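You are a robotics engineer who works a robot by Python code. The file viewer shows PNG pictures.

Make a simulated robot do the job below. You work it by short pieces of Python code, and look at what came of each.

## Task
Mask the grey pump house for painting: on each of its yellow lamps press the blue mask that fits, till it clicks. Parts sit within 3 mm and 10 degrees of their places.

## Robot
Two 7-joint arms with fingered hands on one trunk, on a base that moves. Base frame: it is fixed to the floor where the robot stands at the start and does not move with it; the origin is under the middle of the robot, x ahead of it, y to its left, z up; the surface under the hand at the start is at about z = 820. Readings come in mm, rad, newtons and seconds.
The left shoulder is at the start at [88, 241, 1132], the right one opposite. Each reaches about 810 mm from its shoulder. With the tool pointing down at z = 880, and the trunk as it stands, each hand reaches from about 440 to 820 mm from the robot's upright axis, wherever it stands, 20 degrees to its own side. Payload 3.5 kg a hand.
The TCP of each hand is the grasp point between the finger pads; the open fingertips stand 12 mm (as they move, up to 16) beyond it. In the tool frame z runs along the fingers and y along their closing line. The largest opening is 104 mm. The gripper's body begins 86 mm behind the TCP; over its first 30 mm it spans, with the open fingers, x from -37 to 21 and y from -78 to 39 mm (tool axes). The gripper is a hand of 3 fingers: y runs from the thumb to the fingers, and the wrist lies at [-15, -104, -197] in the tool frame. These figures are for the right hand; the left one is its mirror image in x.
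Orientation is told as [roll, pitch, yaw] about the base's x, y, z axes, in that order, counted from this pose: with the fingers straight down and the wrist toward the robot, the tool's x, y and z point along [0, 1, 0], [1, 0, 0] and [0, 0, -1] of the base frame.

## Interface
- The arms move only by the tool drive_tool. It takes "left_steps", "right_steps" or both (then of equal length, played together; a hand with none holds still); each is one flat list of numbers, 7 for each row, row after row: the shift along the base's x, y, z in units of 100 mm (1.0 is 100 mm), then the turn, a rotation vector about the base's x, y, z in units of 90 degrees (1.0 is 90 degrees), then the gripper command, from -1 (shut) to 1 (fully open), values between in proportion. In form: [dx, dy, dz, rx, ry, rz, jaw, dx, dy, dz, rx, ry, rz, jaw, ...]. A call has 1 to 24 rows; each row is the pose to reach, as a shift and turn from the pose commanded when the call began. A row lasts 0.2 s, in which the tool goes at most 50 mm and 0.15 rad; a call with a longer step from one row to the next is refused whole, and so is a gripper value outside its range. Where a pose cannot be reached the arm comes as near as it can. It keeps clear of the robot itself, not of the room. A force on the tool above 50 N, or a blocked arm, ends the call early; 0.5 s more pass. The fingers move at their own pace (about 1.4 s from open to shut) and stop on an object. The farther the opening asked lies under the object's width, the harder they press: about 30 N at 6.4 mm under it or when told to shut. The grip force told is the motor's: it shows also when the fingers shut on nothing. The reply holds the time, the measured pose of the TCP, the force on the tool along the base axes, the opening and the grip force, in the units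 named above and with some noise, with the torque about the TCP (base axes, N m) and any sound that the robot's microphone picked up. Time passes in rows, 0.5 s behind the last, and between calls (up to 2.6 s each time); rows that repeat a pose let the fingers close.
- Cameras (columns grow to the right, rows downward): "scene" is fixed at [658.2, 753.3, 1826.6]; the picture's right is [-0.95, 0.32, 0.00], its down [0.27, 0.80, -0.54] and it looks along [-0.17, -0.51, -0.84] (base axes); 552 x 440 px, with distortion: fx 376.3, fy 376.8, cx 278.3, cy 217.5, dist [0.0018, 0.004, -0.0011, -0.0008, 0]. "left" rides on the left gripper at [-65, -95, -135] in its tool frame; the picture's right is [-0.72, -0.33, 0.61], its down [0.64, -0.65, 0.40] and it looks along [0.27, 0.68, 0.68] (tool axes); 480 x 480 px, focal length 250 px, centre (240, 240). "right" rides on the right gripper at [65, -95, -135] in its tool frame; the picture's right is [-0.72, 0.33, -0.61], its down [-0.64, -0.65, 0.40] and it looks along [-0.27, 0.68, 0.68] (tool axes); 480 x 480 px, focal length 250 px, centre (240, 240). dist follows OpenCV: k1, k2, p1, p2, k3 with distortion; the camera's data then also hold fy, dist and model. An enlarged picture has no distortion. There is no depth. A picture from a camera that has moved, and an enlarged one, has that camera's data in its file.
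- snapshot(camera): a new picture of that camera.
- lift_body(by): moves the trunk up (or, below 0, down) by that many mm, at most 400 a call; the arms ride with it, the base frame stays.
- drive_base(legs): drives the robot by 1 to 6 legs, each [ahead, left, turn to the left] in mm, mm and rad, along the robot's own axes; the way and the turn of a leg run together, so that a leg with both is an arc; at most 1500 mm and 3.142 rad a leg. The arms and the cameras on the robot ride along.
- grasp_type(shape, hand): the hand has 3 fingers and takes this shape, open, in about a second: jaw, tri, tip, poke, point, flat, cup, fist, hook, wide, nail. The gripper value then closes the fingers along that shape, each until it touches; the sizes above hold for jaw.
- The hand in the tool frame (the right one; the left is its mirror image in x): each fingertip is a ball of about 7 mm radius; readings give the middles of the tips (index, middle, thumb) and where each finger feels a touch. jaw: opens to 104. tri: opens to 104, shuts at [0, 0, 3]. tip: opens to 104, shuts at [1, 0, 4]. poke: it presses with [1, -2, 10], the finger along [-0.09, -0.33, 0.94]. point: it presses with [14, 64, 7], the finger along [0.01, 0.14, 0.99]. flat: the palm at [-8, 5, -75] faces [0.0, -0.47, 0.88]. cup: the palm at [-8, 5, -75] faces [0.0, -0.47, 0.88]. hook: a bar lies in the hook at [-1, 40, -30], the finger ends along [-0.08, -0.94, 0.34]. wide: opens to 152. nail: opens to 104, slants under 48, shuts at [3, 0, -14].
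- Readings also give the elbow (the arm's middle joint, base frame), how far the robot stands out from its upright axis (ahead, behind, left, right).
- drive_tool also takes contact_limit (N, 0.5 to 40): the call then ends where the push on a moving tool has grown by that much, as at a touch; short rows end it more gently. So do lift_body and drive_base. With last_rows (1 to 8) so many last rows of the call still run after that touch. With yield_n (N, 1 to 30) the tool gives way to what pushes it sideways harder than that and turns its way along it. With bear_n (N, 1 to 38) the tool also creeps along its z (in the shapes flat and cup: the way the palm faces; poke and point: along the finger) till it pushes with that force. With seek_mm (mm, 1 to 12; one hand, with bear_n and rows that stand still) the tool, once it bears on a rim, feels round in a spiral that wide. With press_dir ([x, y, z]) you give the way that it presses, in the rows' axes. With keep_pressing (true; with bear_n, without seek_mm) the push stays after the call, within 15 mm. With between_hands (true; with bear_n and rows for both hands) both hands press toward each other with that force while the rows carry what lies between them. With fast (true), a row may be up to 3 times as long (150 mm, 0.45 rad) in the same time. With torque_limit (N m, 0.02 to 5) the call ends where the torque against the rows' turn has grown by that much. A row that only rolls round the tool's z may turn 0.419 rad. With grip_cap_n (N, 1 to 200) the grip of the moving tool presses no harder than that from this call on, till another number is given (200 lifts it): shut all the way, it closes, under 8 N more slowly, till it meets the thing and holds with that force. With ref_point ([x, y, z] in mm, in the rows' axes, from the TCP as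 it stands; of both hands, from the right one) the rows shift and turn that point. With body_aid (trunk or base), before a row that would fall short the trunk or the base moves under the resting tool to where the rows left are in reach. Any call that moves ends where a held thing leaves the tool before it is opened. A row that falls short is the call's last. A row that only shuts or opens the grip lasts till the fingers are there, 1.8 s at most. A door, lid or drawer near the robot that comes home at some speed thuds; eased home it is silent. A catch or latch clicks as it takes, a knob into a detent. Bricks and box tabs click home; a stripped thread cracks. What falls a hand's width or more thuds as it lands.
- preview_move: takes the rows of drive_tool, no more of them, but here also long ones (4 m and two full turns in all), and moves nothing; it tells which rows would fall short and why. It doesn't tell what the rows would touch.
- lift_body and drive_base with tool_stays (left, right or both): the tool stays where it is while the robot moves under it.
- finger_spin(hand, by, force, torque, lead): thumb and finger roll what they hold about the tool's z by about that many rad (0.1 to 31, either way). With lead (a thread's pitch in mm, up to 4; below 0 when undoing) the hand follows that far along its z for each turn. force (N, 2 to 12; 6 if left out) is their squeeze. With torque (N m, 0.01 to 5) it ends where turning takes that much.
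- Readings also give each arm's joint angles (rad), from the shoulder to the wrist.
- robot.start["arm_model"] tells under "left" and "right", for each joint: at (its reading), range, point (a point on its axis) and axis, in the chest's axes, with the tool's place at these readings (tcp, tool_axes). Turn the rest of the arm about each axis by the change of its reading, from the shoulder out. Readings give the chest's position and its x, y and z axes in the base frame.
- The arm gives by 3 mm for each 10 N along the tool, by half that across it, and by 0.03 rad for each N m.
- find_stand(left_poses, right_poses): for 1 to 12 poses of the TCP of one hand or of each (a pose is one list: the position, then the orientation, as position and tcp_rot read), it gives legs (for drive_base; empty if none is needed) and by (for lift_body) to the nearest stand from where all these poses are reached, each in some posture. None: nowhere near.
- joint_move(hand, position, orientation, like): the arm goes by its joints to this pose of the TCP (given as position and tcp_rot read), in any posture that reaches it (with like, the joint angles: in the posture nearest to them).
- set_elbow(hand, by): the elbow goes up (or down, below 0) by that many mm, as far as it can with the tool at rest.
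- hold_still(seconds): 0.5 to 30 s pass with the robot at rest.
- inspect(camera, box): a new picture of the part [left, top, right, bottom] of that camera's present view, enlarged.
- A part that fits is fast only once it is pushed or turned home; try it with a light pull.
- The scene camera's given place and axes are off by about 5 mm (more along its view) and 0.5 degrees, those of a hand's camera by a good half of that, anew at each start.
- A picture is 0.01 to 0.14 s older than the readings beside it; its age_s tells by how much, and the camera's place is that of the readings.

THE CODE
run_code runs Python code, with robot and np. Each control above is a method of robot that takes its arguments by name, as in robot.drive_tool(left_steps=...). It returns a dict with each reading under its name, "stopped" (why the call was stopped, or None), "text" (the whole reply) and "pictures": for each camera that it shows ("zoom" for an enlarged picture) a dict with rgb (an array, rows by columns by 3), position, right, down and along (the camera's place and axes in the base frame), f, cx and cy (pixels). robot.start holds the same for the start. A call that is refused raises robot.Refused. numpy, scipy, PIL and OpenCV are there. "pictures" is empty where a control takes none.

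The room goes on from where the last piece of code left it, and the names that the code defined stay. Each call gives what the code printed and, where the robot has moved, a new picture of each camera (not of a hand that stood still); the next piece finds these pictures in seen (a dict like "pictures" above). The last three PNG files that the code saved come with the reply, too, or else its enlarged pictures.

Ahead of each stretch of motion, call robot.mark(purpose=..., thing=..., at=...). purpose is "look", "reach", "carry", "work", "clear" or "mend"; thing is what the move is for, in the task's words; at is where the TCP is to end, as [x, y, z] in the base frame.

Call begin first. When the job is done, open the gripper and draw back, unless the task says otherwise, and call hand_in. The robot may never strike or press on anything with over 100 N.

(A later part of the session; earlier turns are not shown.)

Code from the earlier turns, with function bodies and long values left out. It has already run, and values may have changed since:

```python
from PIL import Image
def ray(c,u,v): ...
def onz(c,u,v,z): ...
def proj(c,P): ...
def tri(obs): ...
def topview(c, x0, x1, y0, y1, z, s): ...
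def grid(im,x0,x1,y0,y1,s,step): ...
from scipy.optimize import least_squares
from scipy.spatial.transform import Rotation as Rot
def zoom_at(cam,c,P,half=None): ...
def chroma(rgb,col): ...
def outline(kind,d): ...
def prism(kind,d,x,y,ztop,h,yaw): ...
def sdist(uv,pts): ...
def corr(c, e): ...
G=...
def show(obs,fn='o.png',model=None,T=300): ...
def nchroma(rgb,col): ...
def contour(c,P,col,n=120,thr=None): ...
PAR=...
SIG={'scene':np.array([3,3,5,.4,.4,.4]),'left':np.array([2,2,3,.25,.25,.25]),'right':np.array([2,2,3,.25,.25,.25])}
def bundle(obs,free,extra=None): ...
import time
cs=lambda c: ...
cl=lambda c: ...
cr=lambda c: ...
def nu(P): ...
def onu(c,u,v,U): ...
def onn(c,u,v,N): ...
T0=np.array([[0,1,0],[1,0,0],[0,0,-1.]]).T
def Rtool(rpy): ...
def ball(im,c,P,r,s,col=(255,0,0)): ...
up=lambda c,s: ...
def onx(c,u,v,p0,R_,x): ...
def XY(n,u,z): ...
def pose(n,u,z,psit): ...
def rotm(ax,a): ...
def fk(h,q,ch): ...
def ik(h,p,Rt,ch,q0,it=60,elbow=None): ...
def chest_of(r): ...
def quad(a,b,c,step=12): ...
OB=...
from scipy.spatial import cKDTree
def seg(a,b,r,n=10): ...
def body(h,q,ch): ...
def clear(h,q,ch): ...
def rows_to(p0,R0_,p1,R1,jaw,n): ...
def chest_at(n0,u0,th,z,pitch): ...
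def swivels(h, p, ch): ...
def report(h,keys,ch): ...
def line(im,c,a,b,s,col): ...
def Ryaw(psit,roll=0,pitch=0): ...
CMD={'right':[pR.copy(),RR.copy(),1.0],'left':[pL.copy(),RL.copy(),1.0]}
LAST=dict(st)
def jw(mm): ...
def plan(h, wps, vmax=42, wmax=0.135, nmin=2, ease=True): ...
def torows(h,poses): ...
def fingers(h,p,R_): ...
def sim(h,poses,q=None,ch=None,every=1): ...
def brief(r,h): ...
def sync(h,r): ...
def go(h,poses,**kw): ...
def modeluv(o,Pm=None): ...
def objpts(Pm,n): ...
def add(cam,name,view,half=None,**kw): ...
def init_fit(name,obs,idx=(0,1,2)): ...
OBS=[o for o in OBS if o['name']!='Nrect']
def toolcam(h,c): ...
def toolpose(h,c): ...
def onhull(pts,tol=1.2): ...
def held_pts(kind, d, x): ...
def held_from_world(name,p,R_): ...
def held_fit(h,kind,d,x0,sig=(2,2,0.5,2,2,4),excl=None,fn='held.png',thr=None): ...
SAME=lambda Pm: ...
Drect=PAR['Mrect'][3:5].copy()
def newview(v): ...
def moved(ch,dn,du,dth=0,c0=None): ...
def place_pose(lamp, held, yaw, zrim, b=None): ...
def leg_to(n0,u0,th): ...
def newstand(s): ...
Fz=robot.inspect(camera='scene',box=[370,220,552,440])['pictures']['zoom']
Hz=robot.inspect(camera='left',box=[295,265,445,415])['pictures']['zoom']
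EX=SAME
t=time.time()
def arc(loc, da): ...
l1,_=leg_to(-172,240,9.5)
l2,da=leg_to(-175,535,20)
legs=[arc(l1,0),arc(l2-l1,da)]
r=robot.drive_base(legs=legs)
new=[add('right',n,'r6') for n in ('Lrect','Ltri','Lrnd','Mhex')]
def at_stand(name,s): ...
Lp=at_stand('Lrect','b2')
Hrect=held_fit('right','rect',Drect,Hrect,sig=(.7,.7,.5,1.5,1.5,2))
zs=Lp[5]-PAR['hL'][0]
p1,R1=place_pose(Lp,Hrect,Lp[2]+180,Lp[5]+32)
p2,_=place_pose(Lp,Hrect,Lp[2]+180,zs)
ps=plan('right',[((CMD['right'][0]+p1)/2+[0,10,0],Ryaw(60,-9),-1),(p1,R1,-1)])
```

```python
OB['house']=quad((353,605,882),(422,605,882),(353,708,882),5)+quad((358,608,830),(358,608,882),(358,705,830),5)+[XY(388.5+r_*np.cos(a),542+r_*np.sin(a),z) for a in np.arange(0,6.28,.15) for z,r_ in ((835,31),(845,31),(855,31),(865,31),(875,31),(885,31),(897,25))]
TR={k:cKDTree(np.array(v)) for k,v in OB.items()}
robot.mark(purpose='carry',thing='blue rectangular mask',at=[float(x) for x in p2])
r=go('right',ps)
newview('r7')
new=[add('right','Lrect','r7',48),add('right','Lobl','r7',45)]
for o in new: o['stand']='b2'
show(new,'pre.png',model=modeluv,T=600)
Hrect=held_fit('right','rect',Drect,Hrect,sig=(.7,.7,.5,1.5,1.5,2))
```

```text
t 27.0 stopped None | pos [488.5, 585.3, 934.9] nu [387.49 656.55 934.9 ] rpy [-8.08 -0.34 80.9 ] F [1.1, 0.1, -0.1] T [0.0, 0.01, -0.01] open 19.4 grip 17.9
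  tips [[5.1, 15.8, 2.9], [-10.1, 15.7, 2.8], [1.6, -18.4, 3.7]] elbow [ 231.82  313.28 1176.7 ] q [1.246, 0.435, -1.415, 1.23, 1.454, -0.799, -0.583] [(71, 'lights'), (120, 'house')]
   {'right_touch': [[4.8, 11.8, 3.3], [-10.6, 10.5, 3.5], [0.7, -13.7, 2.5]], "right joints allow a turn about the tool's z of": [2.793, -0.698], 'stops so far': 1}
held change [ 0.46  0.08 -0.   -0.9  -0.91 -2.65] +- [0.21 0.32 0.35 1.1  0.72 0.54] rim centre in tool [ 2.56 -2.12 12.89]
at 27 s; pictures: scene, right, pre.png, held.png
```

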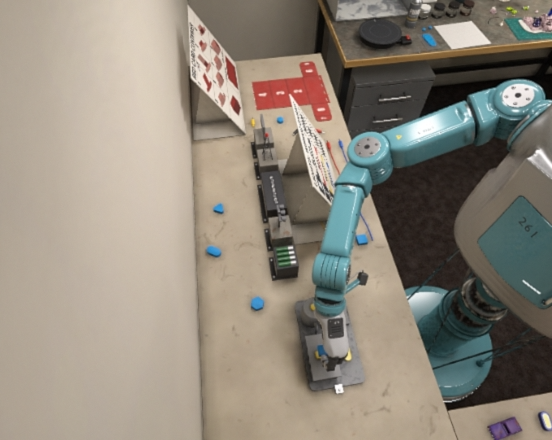

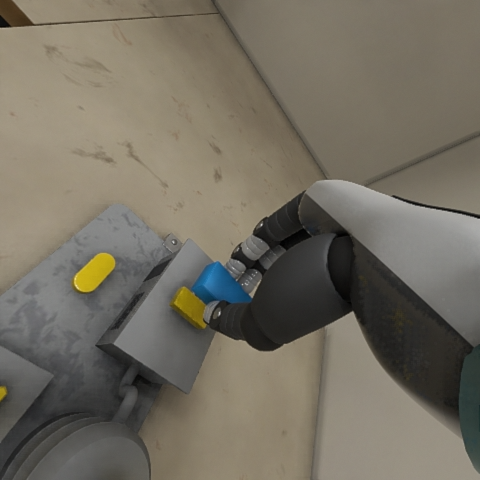

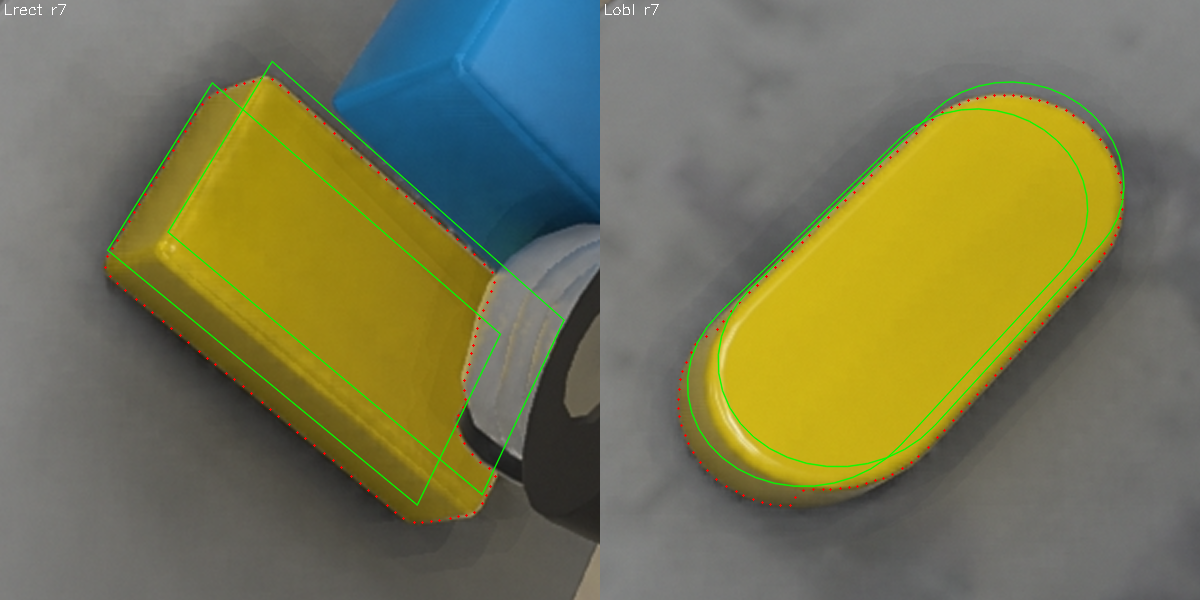

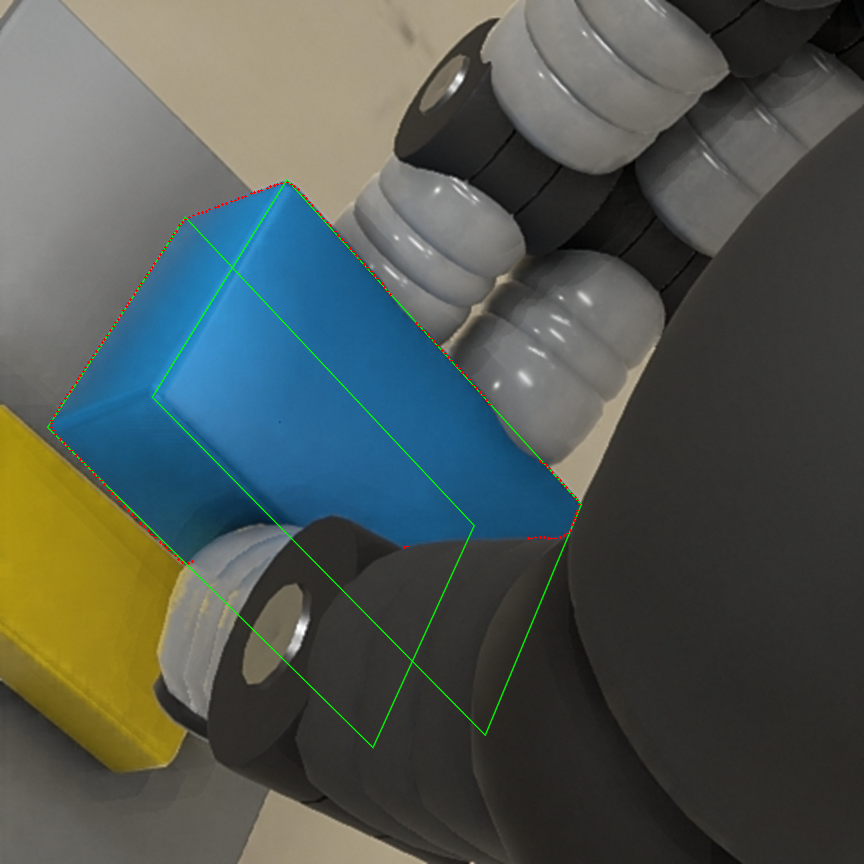

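```python
new[0]['pts']=onhull(new[0]['pts'])
def settle_view(view,obs):
    k='v_'+view
    def f(x):
        Pm=dict(PAR);Pm[k]=x
        return np.r_[np.concatenate([sdist(modeluv(o,Pm),o['pts']) for o in obs])*0.25,x/SIG[k]]
    PAR[k]=least_squares(f,PAR[k],loss='soft_l1',f_scale=1).x
settle_view('r7',new)
bundle(OBS,[k for k in PAR],extra=EX)
show(new,'post.png',model=modeluv,T=600)
def model_toolpose(h,o):
    return toolpose(h,corr(o['c'],PAR['v_'+o['view']]))
pt,Rt=model_toolpose('right',new[0]);print('model tool',pt,'cam',toolpose('right',new[0]['c'])[0],'read',LAST['right_position'],'cmd',CMD['right'][0])
Hrect=held_fit('right','rect',Drect,Hrect,sig=(.7,.7,.3,1,1,2))
Lp=at_stand('Lrect','b2')
pd,Rd=place_pose(Lp,Hrect,Lp[2]+180,Lp[5])
print('delta',pd-pt,np.degrees(Rot.from_matrix(Rd@Rt.T).as_rotvec()),np.degrees(Rot.from_matrix(Rd@T0.T).as_euler('xyz')))
```

```text
scene [ 0.99 -0.93  0.46  0.22 -0.3  -0.34] +- [2.2  1.82 2.32 0.08 0.1  0.13]
left [-1.03 -0.22  4.78  0.02 -0.12  0.01] +- [1.36 1.14 1.26 0.12 0.12 0.1 ]
right [ 1.11 -0.39  3.34  0.09  0.09  0.21] +- [0.85 0.74 0.76 0.12 0.11 0.11]
hM [12.8] +- [0.14]
hL [7.76] +- [0.3]
zM [832.78] +- [0.58]
Mobl [678.79 195.62 -42.84  43.89  23.8 ] +- [0.91 0.87 0.55 0.25 0.2 ]
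Mtri [628.81  50.55  -6.    12.18  17.94] +- [0.77 0.76 0.49 0.08 0.13]
Mrect [ 571.34 -215.74   14.72   39.72   22.85] +- [0.79 0.69 0.36 0.21 0.17]
Mrnd [ 316.03 -271.4    -6.89   24.24   -0.  ] +- [ 1.1   1.07  7.48  0.15 99.  ]
Mhex [600.69 391.15   4.53  37.5   -0.  ] +- [ 1.15  1.02  0.81  0.19 99.  ]
Lrect [489.15 582.76  -9.17  33.32  16.32 890.07] +- [1.46 1.28 0.36 0.2  0.16 0.75]
Lobl [421.31 589.77  80.8   37.38  17.25 837.16] +- [1.5  1.35 0.43 0.25 0.14 0.86]
Ltri [406.36 491.93 170.85   8.88  14.65 853.47] +- [1.33 1.2  0.54 0.07 0.16 0.79]
Lrnd [471.23 472.     7.95  17.4   -0.   905.31] +- [ 1.26  1.14  9.94  0.16 99.    0.84]
v_l0 [-0.47  0.24  0.83 -0.01 -0.04  0.04] +- [0.64 0.65 0.58 0.06 0.06 0.06]
v_r0 [-0.15  0.35 -0.09 -0.02 -0.01 -0.  ] +- [0.65 0.67 0.68 0.07 0.07 0.07]
v_r1 [-0.36 -0.14 -0.11  0.   -0.01  0.  ] +- [0.52 0.54 0.62 0.07 0.07 0.07]
Nrect [ 496.33 -157.94    1.91   39.9    22.91] +- [0.83 0.74 0.34 0.29 0.18]
v_r2 [ 0.03  0.17  0.04 -0.   -0.    0.01] +- [0.6  0.64 0.67 0.07 0.07 0.07]
v_r3 [ 0.2   0.26  0.56  0.01  0.   -0.  ] +- [0.5  0.6  0.61 0.08 0.08 0.08]
v_r4 [ 0.25 -0.38 -0.23  0.01  0.01 -0.  ] +- [0.51 0.52 0.68 0.08 0.08 0.08]
v_l1 [ 0.17 -0.39 -0.35  0.02  0.02 -0.04] +- [0.67 0.67 0.58 0.06 0.06 0.06]
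b1 [ 0.63 -1.36 -0.07] +- [0.99 1.   0.08]
v_l2 [ 0.13  0.12 -0.14 -0.01  0.   -0.  ] +- [0.7  0.71 0.69 0.07 0.07 0.07]
v_r5 [-0.12 -0.2   0.06  0.01 -0.01  0.02] +- [0.68 0.72 0.71 0.07 0.07 0.07]
b2 [ 0.91 -1.47 -0.05] +- [1.51 1.45 0.12]
v_r6 [ 0.1   0.15  0.    0.    0.03 -0.01] +- [0.66 0.7  0.67 0.07 0.07 0.07]
v_r7 [ 0.24 -0.27  0.01  0.01 -0.    0.01] +- [0.64 0.7  0.68 0.08 0.08 0.07]
[('Mobl', 's0', 0.42), ('Mtri', 's0', 0.24), ('Mrect', 's0', 0.91), ('Mrnd', 's0', 0.39), ('Mhex', 's0', 1.07), ('Lrect', 's0', 0.68), ('Lobl', 's0', 1.03), ('Ltri', 's0', 1.75), ('Mobl', 'l0', 0.22), ('Mtri', 'l0', 0.28), ('Mhex', 'l0', 0.34), ('Lrect', 'l0', 0.39), ('Lobl', 'l0', 0.92), ('Ltri', 'l0', 0.32), ('Mrect', 'r0', 0.44), ('Mtri', 'r0', 1.03), ('Mrect', 'r1', 0.84), ('Mrnd', 'r1', 0.37), ('Mrnd', 'r2', 0.48), ('Nrect', 's3', 0.67), ('Nrect', 'r3', 0.6), ('Nrect', 'r4', 0.77), ('Mobl', 'l1', 0.27), ('Mtri', 'l1', 0.37), ('Mhex', 'l1', 0.8), ('Lobl', 'l1', 1.01), ('Lrnd', 's0', 0.55), ('Lrect', 'l2', 0.79), ('Ltri', 'l2', 0.69), ('Lobl', 'l2', 0.73), ('Lrnd', 'l2', 1.01), ('Mhex', 'l2', 0.5), ('Mobl', 'l2', 0.28), ('Mobl', 'r5', 0.32), ('Mtri', 'r5', 0.36), ('Lrect', 'r6', 0.46), ('Ltri', 'r6', 0.71), ('Lrnd', 'r6', 0.75), ('Mhex', 'r6', 0.6), ('Lrect', 'r7', 0.72), ('Lobl', 'r7', 1.67)]
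model tool [486.9 585.  934.4] cam [487.  584.7 934.1] read [488.5, 585.3, 934.9] cmd [490.4 583.8 935.4]
held change [ 0.1  -0.17  0.05 -0.21 -0.15 -0.05] +- [0.17 0.23 0.26 0.83 0.63 0.5 ] rim centre in tool [ 2.65 -1.95 12.82]
delta [  4.1  -1.7 -31.3] [-1.4 -0.8  2.6] [-9.2  0.8 83.5]
at 27 s; pictures: post.png, held.png
```

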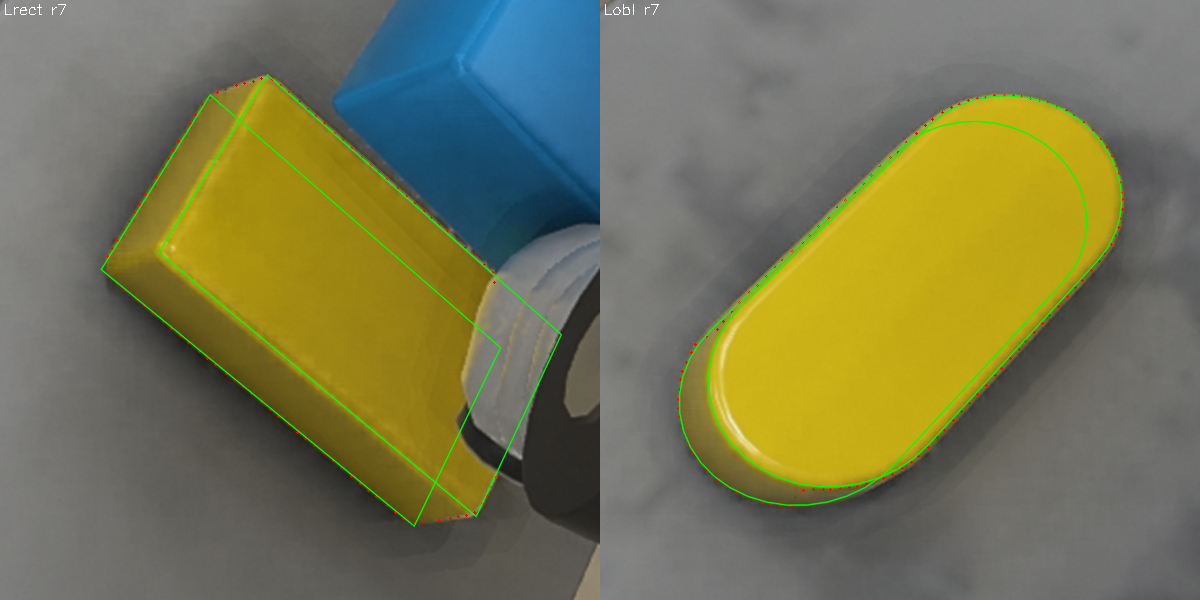

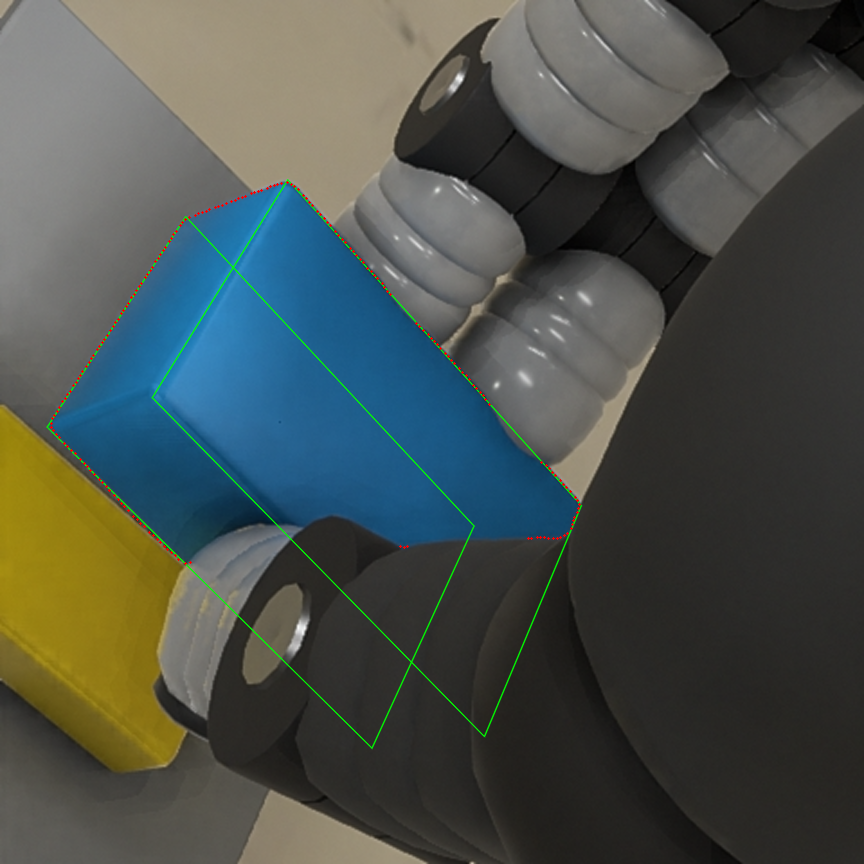

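```python
def relmove(h,dp,dR=np.eye(3),jaw=None):
    return (CMD[h][0]+dp,dR@CMD[h][1],CMD[h][2] if jaw is None else jaw)
r=go('right',plan('right',[relmove('right',pd-pt+[0,0,3],Rd@Rt.T)],vmax=16,nmin=3))
def align(h,lamp,stand,view,held,kind,d,yawoff,others=(),excl=None,hexcl=None):
    newview(view)
    obs=[add(h,lamp,view,48)]+[add(h,n,view,45) for n in others]
    for o in obs: o['stand']=stand;o['pts']=onhull(o['pts'])
    held=held_fit(h,kind,d,held,sig=(.7,.7,.3,1,1,2),excl=hexcl)
    # drop lamp points that border the held mask
    o=obs[0];uvm=proj(toolcam(h,o['c']),held_pts(kind,d,held));o['pts']=o['pts'][sdist(uvm,o['pts'])>5]
    if excl is not None: o['pts']=o['pts'][~excl(o['pts'])]
    settle_view(view,obs);bundle(obs,['v_'+view])
    show(obs,'post.png',model=modeluv,T=600)
    pt,Rt=model_toolpose(h,obs[0]);Lp=at_stand(lamp,stand)
    Rm=Rt@Rot.from_rotvec(held[3:6]).as_matrix();ym=np.degrees(np.arctan2(Rm[1,0],Rm[0,0]))
    yaw=ym if yawoff is None else Lp[2]+yawoff*np.round((ym-Lp[2])/yawoff)
    pd,Rd=place_pose(Lp,held,yaw,Lp[5])
    with np.printoptions(precision=2): print('model tool',pt,'read',LAST[h+'_position'],'cmd',CMD[h][0],'\nrim centre off',np.r_[Lp[:2],Lp[5]]-(pt+Rt@held[:3]),'delta',pd-pt,np.degrees(Rot.from_matrix(Rd@Rt.T).as_rotvec()))
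    return held,pd-pt,Rd@Rt.T
Hrect,dp,dR=align('right','Lrect','b2','r8',Hrect,'rect',Drect,180,others=('Lobl',))
```

```text
t 28.1 stopped None | pos [494.2, 581.4, 907.2] nu [393.75 653.62 907.2 ] rpy [-9.11  0.92 83.25] F [0.0, 0.2, -0.7] T [0.03, -0.01, 0.01] open 18.7 grip 17.8
  tips [[5.1, 15.8, 2.9], [-10.1, 15.7, 2.8], [-0.2, -18.5, 3.1]] elbow [ 235.44  324.61 1168.6 ] q [1.223, 0.389, -1.438, 1.119, 1.506, -0.771, -0.719] [(70, 'lights'), (92, 'house')]
   {'right_touch': [[5.6, 10.6, 3.0], [-10.0, 10.1, 3.0], [0.4, -13.0, 3.6]], "right joints allow a turn about the tool's z of": [2.618, -0.524], 'stops so far': 1}
held change [-0.56  0.25  0.09 -0.29  0.12  1.76] +- [0.17 0.23 0.25 0.83 0.61 0.47] rim centre in tool [ 2.09 -2.23 12.82]
v_r8 [-0.65 -0.35  0.49  0.01 -0.03 -0.06] +- [0.26 0.27 0.36 0.08 0.07 0.06]
[('Lrect', 'r8', 2.17), ('Lobl', 'r8', 1.28)]
model tool [493.97 582.57 907.7 ] read [494.2, 581.4, 907.2] cmd [494.49 582.09 907.16] 
rim centre off [-3.44  1.05 -4.67] delta [-3.35  1.13 -4.68] [-0.37  0.12 -1.41]
at 28 s; pictures: scene, right, held.png, post.png
```

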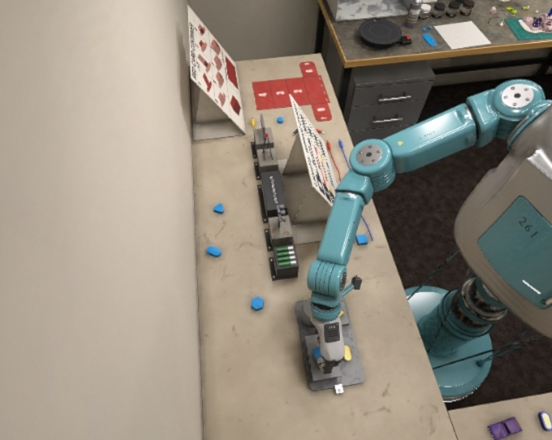

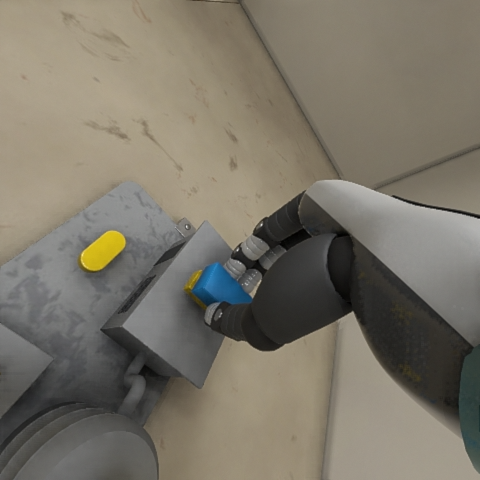

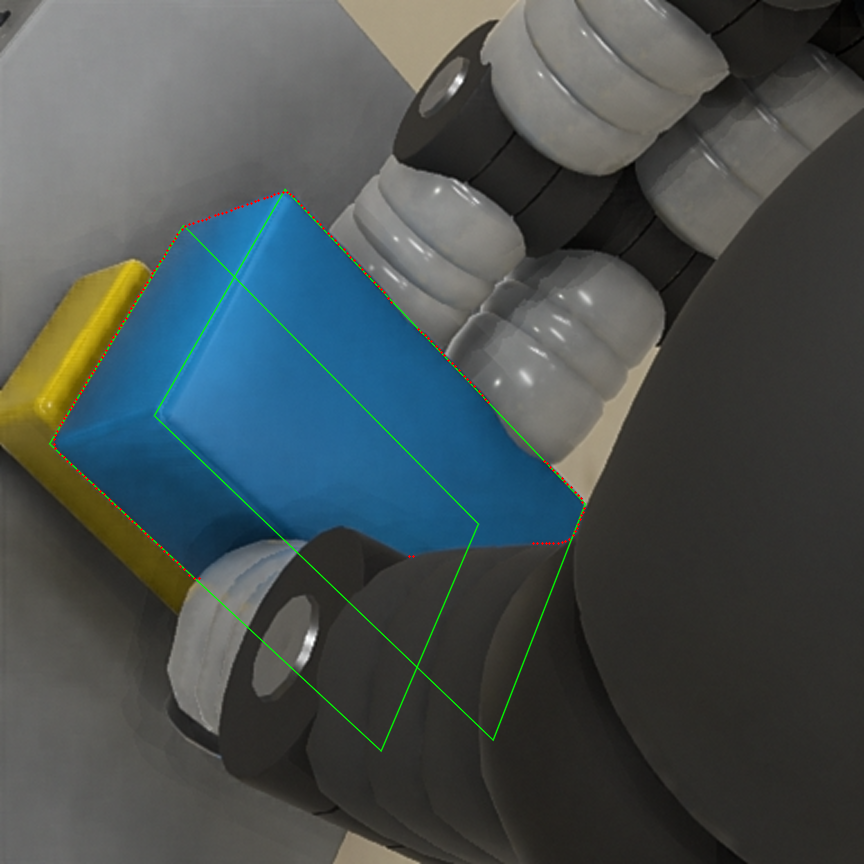

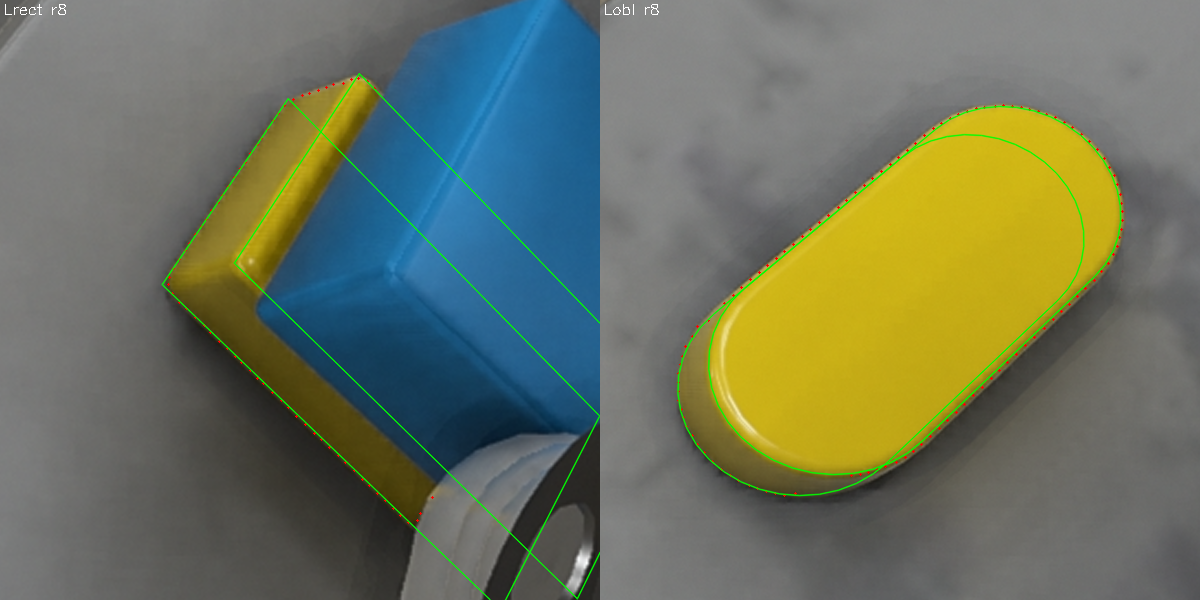

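```python
robot.mark(purpose='work',thing='blue rectangular mask on the rectangular lamp',at=[float(x) for x in CMD['right'][0]+dp-[0,0,8]])
ps=[relmove('right',dp*[.7,.7,.35],Rot.from_rotvec(Rot.from_matrix(dR).as_rotvec()*.7).as_matrix()),relmove('right',dp+[0,0,1.8],dR),relmove('right',dp+[0,0,0.5],dR)]+[relmove('right',dp-[0,0,z],dR) for z in (1.5,3.5,5.5,7.5)]
r=go('right',ps,contact_limit=5)
print('lamp top reached at TCP z',907.7-4.7)
c=robot.inspect(camera='right',box=[175,235,285,345])['pictures']['zoom'];Image.fromarray(up(c,1.8)).save('a.png')
```

```text
t 29.9 stopped None | pos [492.3, 583.3, 895.6] nu [391.57 655.19 895.6 ] rpy [-9.05  1.32 82.1 ] F [0.2, -0.2, 1.9] T [0.0, 0.0, -0.02] open 18.7 grip 18.0
  tips [[5.0, 13.6, 2.5], [-10.4, 15.0, 2.8], [-0.2, -18.5, 3.1]] elbow [ 230.15  325.98 1164.  ] q [1.206, 0.377, -1.447, 1.11, 1.477, -0.752, -0.688] [(71, 'lights'), (81, 'house')]
   {'right_touch': [[6.1, 9.9, 2.2], [-10.8, 10.1, 3.5], [0.2, -13.5, 3.3]], "right joints allow a turn about the tool's z of": [2.618, -0.524], 'stops so far': 1}
lamp top reached at TCP z 903.0
at 30 s; pictures: scene, right, a.png
```

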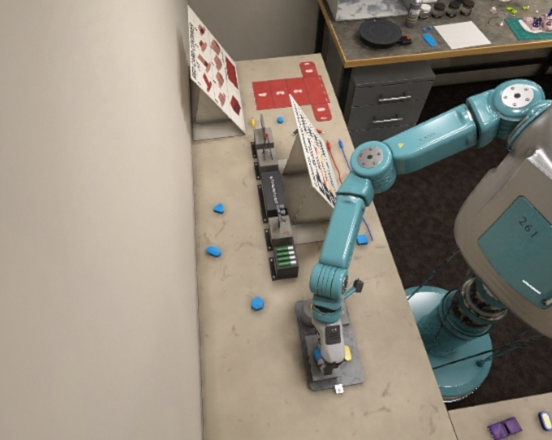

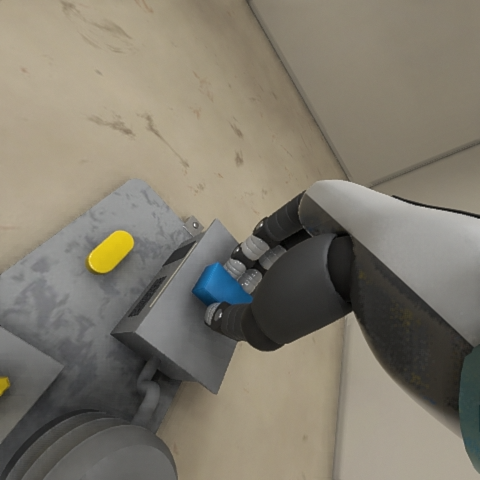

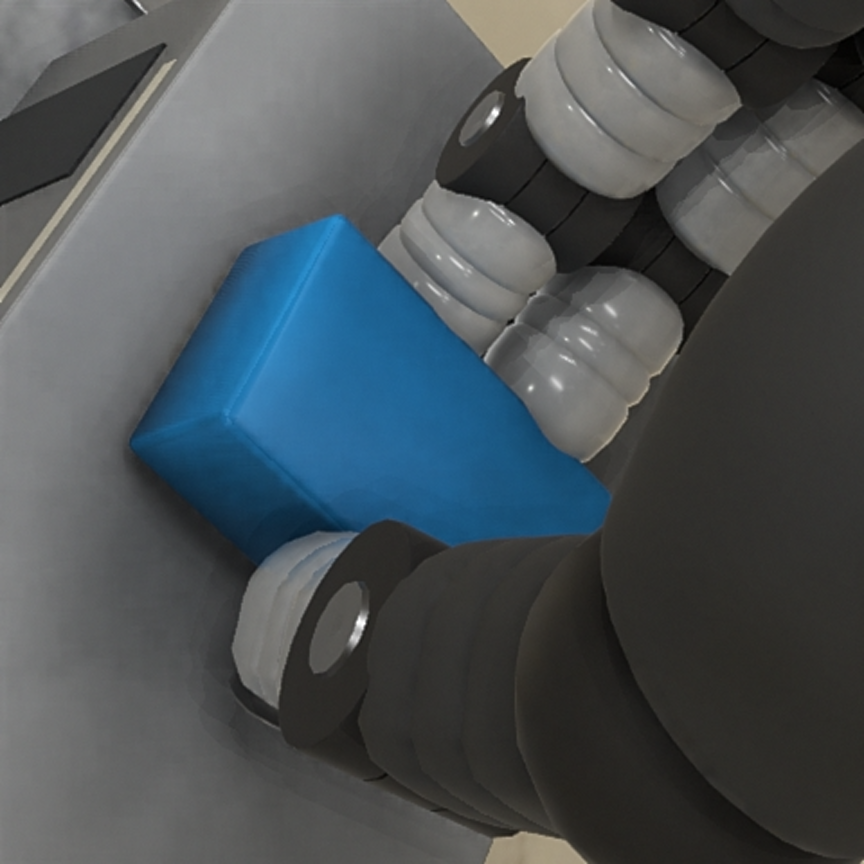

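```python
still=lambda h,n,j=None:[(CMD[h][0],CMD[h][1],CMD[h][2] if j is None else j)]*n
r=go('right',still('right',7),bear_n=14,press_dir=[0,0,-1])
print(r['text'][-600:])
c=robot.inspect(camera='right',box=[175,235,285,345])['pictures']['zoom'];Image.fromarray(up(c,1.8)).save('a.png')
```

```text
t 31.6 stopped None | pos [491.8, 582.7, 895.0] nu [391.17 654.52 895.  ] rpy [-9.11  0.8  81.99] F [-2.1, -2.5, 13.0] T [0.11, 0.08, -0.06] open 18.8 grip 17.6
  tips [[7.6, 14.3, 3.2], [-11.0, 13.9, 3.0], [-0.5, -18.3, 2.3]] elbow [ 227.29  327.94 1163.3 ] q [1.199, 0.375, -1.44, 1.1, 1.482, -0.745, -0.702] [(70, 'lights'), (79, 'house')]
   {'left_mean force': [0.12, -0.3, 0.0], 'right_mean force': [-0.94, -2.43, 11.75], 'right_touch': [[7.9, 10.9, 7.6], [-11.3, 8.6, 3.3], [-0.2, -14.6, 3.2]], "right joints allow a turn about the tool's z of": [2.443, -0.524], 'heard': 'snap', 'stops so far': 1}
ngertips: [[7.6, 14.3, 3.2], [-11.0, 13.9, 3.0], [-0.5, -18.3, 2.3]]
right_touch: [[7.9, 10.9, 7.6], [-11.3, 8.6, 3.3], [-0.2, -14.6, 3.2]]
right_joint angles: [1.199, 0.375, -1.44, 1.1, 1.482, -0.745, -0.702]
right_elbow: [277.3, 286.9, 1163.3]
right joints allow a turn about the tool's z of: [2.443, -0.524]
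trunk travel left (down, up): [-379.0, 375.0]
robot x, y, heading: [-83.9, 548.5, 0.188]
stands out: [608.0, 240.0, 556.0, 394.0]
chest position: [-62.2, 552.4, 1285.9]
chest axes: [[0.9803, 0.1843, -0.0715], [-0.1848, 0.9828, 0.0001], [0.0703, 0.0131, 0.9974]]
heard: snap
stops so far: 1
at 32 s; pictures: scene, a.png
```

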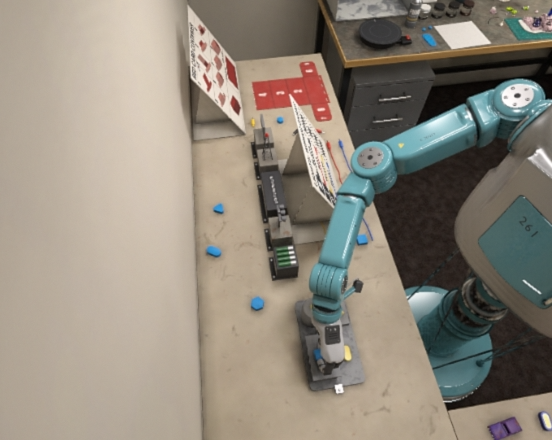

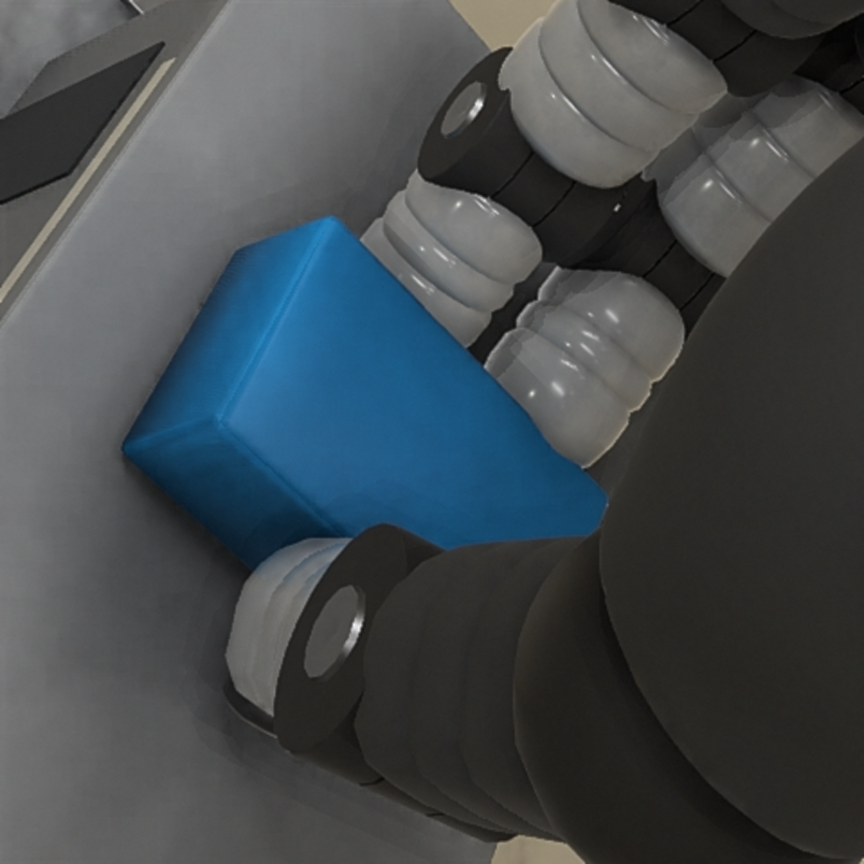

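```python
r=go('right',[relmove('right',np.array([0,0,z])) for z in (0.6,1.2,1.7,1.7,1.7)],contact_limit=4)
```

```text
t 32.8 stopped None | pos [491.7, 582.6, 895.1] nu [391.09 654.4  895.1 ] rpy [-9.11  0.92 81.99] F [-0.3, -3.0, 10.8] T [0.08, 0.05, -0.02] open 18.7 grip 18.2
  tips [[7.6, 14.3, 3.2], [-11.0, 13.9, 3.0], [-0.5, -18.3, 2.3]] elbow [ 228.55  326.43 1162.1 ] q [1.199, 0.377, -1.442, 1.107, 1.477, -0.745, -0.695] [(70, 'lights'), (79, 'house')]
   {'left_mean force': [0.06, -0.05, 0.06], 'right_mean force': [0.12, -2.37, 10.53], 'right_touch': [[7.8, 10.9, 6.6], [-11.0, 9.1, 2.8], [0.5, -13.9, 2.8]], "right joints allow a turn about the tool's z of": [2.443, -0.524], 'stops so far': 1}
at 33 s; pictures: scene
```

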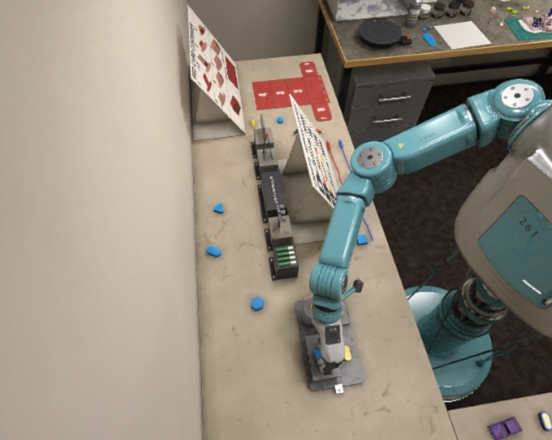

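```python
r=go('right',[relmove('right',np.array([0,0,z])) for z in (1.5,3,4,4.8,5.4,5.4,5.4)],contact_limit=14)
```

```text
t 34.4 stopped None | pos [491.2, 584.5, 895.6] nu [390.29 656.2  895.6 ] rpy [-9.05  1.26 82.1 ] F [1.9, -1.5, 3.0] T [0.08, -0.02, 0.0] open 18.8 grip 18.7
  tips [[7.6, 14.3, 3.2], [-10.7, 15.1, 3.2], [1.0, -17.2, 3.1]] elbow [ 228.55  326.43 1162.1 ] q [1.203, 0.379, -1.442, 1.11, 1.473, -0.752, -0.691] [(70, 'lights'), (80, 'house')]
   {'left_mean force': [0.15, 0.02, -0.37], 'right_mean force': [1.83, -1.02, 2.7], 'right_touch': [[8.7, 10.4, 5.1], [-11.7, 10.1, 4.1], [0.6, -13.1, 2.3]], "right joints allow a turn about the tool's z of": [2.618, -0.524], 'stops so far': 1}
at 34 s; pictures: scene
```

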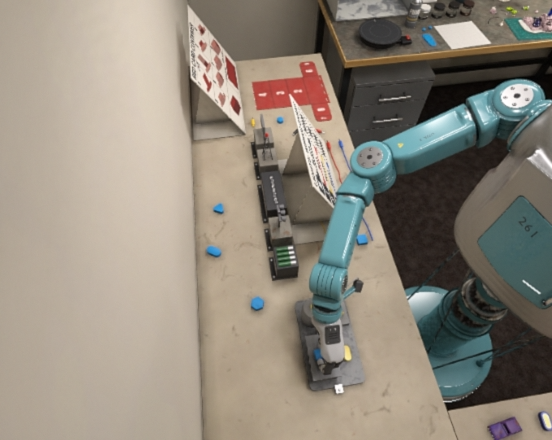

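```python
r=go('right',[relmove('right',np.array([0,0,z])) for z in (2,3.5,4.6,4.6,4.6)],contact_limit=7.5)
c=robot.inspect(camera='right',box=[175,235,285,345])['pictures']['zoom'];Image.fromarray(up(c,1.5)).save('a.png')
```

```text
t 35.6 stopped None | pos [491.3, 581.9, 896.9] nu [390.8  653.65 896.9 ] rpy [-9.    1.32 82.05] F [2.8, 0.0, -1.1] T [0.0, -0.03, -0.04] open 18.4 grip 18.2
  tips [[7.5, 13.9, 4.5], [-10.6, 16.2, 3.7], [0.6, -17.6, 1.6]] elbow [ 230.33  325.5  1166.8 ] q [1.206, 0.384, -1.442, 1.121, 1.468, -0.759, -0.679] [(69, 'lights'), (81, 'house')]
   {'left_mean force': [0.16, -0.3, -0.18], 'right_mean force': [3.12, -0.56, -2.53], 'right_touch': [[6.4, 11.5, 4.2], [-10.8, 11.5, 3.7], [1.7, -12.9, 2.7]], "right joints allow a turn about the tool's z of": [2.618, -0.524], 'heard': 'pop', 'stops so far': 1}
at 36 s; pictures: scene, a.png
```

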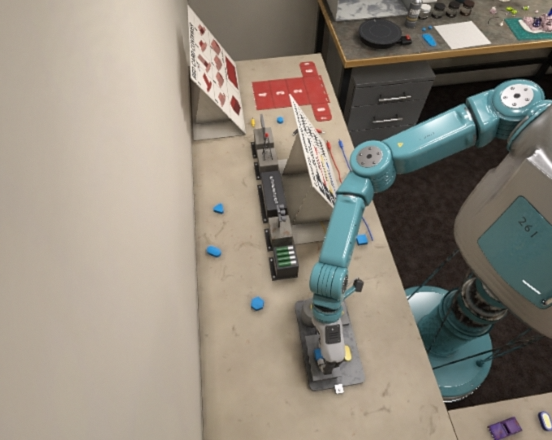

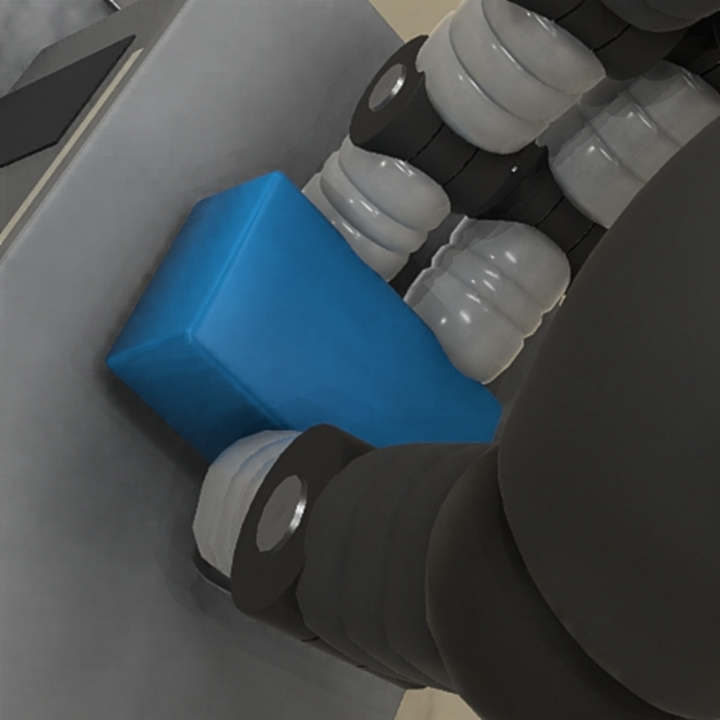

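```python
robot.mark(purpose='work',thing='blue rectangular mask on the rectangular lamp',at=[492,583,895])
r=go('right',[relmove('right',np.array([x,0,z])) for x,z in ((0.5,3),(0.8,6.5),(0.8,9))])
Hrect,dp,dR=align('right','Lrect','b2','r9',Hrect,'rect',Drect,180,others=('Lobl',))
```

```text
t 36.5 stopped None | pos [492.6, 583.8, 906.6] nu [391.78 655.73 906.6 ] rpy [-9.    1.26 82.05] F [0.2, 0.1, 0.1] T [-0.01, 0.02, 0.01] open 18.4 grip 18.1
  tips [[7.5, 13.9, 4.5], [-10.6, 16.2, 3.7], [0.6, -17.6, 1.6]] elbow [ 232.7  327.1 1168.1] q [1.222, 0.387, -1.436, 1.134, 1.47, -0.777, -0.668] [(71, 'lights'), (92, 'house')]
   {'right_touch': [[6.6, 11.4, 4.1], [-10.7, 11.0, 4.0], [1.1, -12.3, 3.2]], "right joints allow a turn about the tool's z of": [2.618, -0.524], 'stops so far': 1}
held change [ 0.97 -0.41 -0.1   0.74 -0.64  0.24] +- [0.17 0.22 0.25 0.81 0.58 0.47] rim centre in tool [ 3.06 -1.8  12.76]
v_r9 [-0.85  0.06 -0.59 -0.   -0.06 -0.04] +- [0.26 0.27 0.35 0.08 0.07 0.06]
[('Lrect', 'r9', 4.61), ('Lobl', 'r9', 1.07)]
model tool [491.98 584.14 907.74] read [492.6, 583.8, 906.6] cmd [492.6 582.7 915.7] 
rim centre off [-0.46 -0.97 -4.63] delta [-0.63 -1.15 -4.59] [ 0.74 -0.82 -0.6 ]
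at 37 s; pictures: scene, right, held.png, post.png
```

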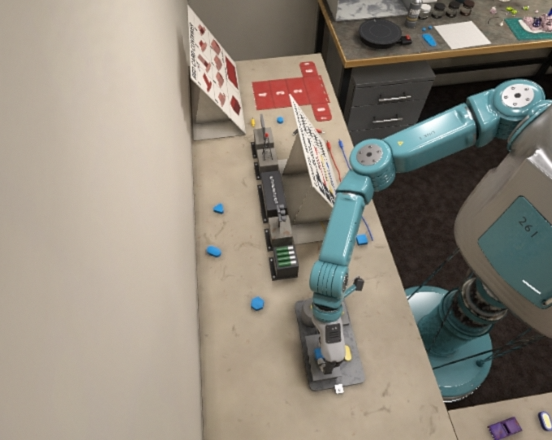

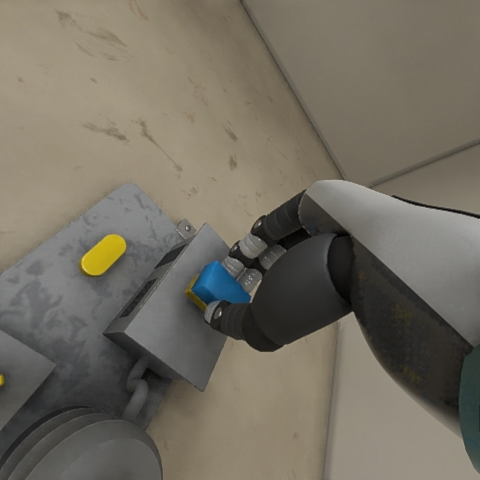

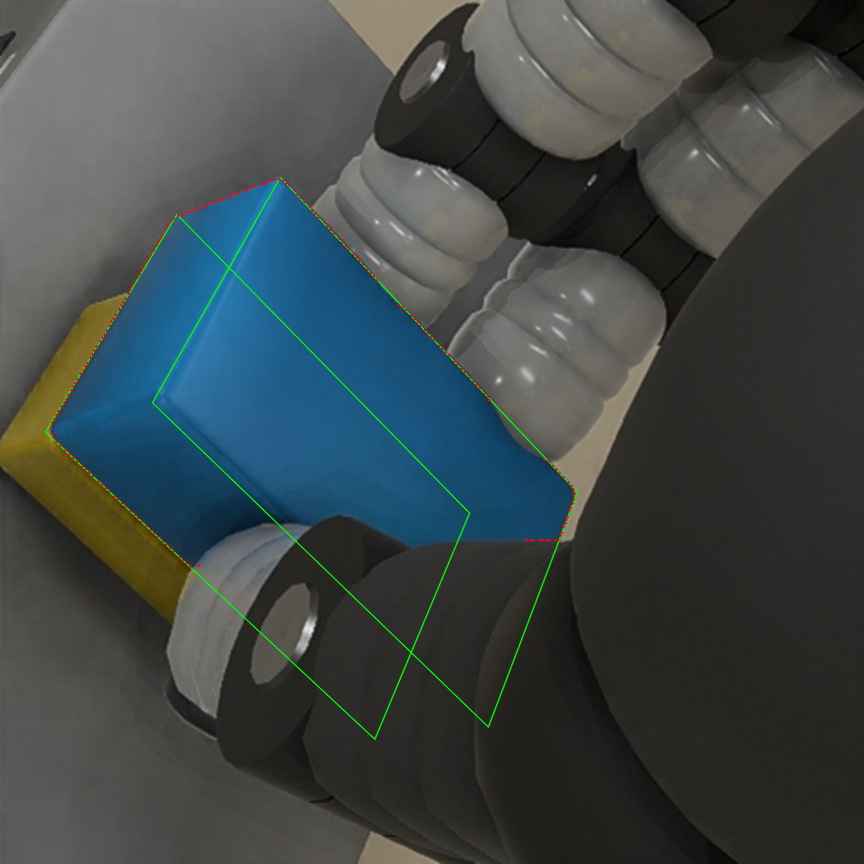

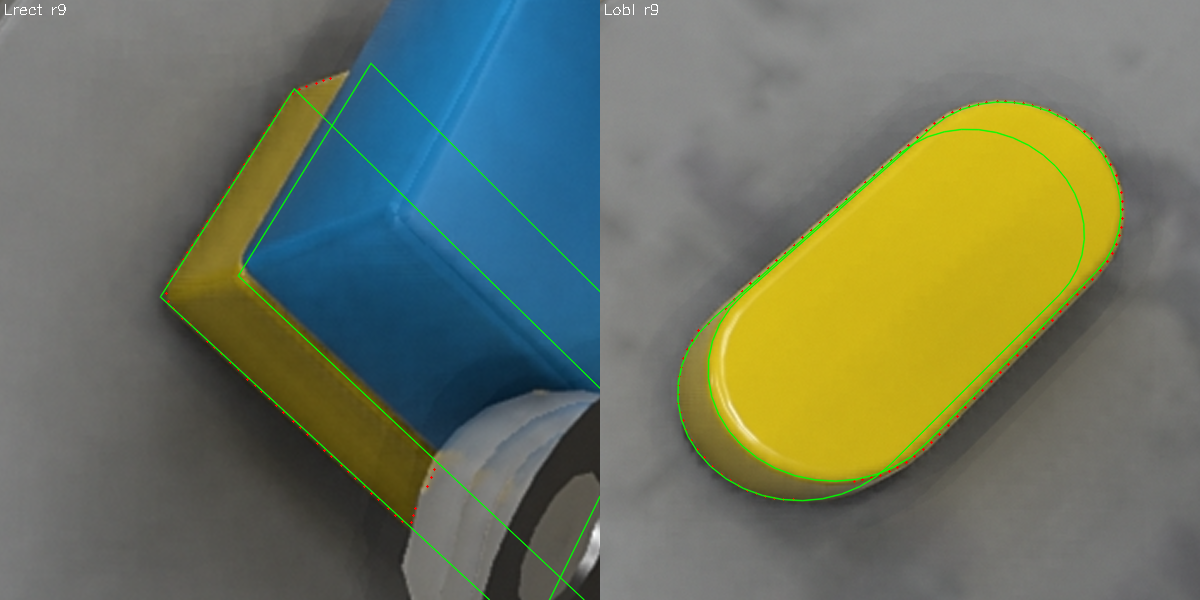

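```python
CMD['right'][0][2]=906.6
ps=[relmove('right',dp*[.8,.8,.4],dR),relmove('right',dp+[0,0,0.5],dR)]+[relmove('right',dp-[0,0,z],dR) for z in (2.5,5,7.5)]
r=go('right',ps,contact_limit=5)
if r['right_position'][2]<898:
    z0=CMD['right'][0].copy()
    r=go('right',still('right',7),bear_n=20,press_dir=[0,0,-1])
c=robot.inspect(camera='right',box=[175,235,285,345])['pictures']['zoom'];Image.fromarray(up(c,1.5)).save('a.png')
```

```text
t 37.8 stopped None | pos [491.6, 583.1, 896.2] nu [390.91 654.88 896.2 ] rpy [-9.63  0.46 81.76] F [0.1, 0.0, 0.1] T [-0.03, 0.01, 0.01] open 19.3 grip 18.1
  tips [[5.5, 15.0, 4.4], [-10.1, 15.2, 2.7], [0.6, -17.6, 1.6]] elbow [ 228.76  322.71 1162.  ] q [1.194, 0.394, -1.436, 1.138, 1.45, -0.735, -0.668] [(68, 'lights'), (81, 'house')]
   {'right_touch': [[5.0, 10.8, 4.3], [-11.8, 10.6, 3.1], [0.8, -13.1, 1.6]], "right joints allow a turn about the tool's z of": [2.618, -0.698], 'stops so far': 1}
t 39.4 stopped None | pos [491.0, 583.3, 893.9] nu [390.28 654.98 893.9 ] rpy [-9.68 -0.17 81.53] F [-4.3, -4.4, 19.0] T [0.06, 0.16, -0.03] open 19.3 grip 17.6
  tips [[4.8, 13.4, 2.6], [-11.3, 14.2, 3.2], [0.7, -18.8, 2.9]] elbow [ 224.65  324.27 1156.6 ] q [1.183, 0.386, -1.424, 1.119, 1.459, -0.726, -0.689] [(69, 'lights'), (79, 'house')]
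   {'left_mean force': [0.01, -0.04, -0.06], 'right_mean force': [-3.02, -2.26, 15.79], 'right_touch': [[7.2, 11.9, 7.5], [-10.8, 9.3, 2.2], [1.5, -16.3, 3.2]], "right joints allow a turn about the tool's z of": [2.443, -0.524], 'heard': 'snap', 'stops so far': 1}
at 39 s; pictures: scene, right, a.png
```

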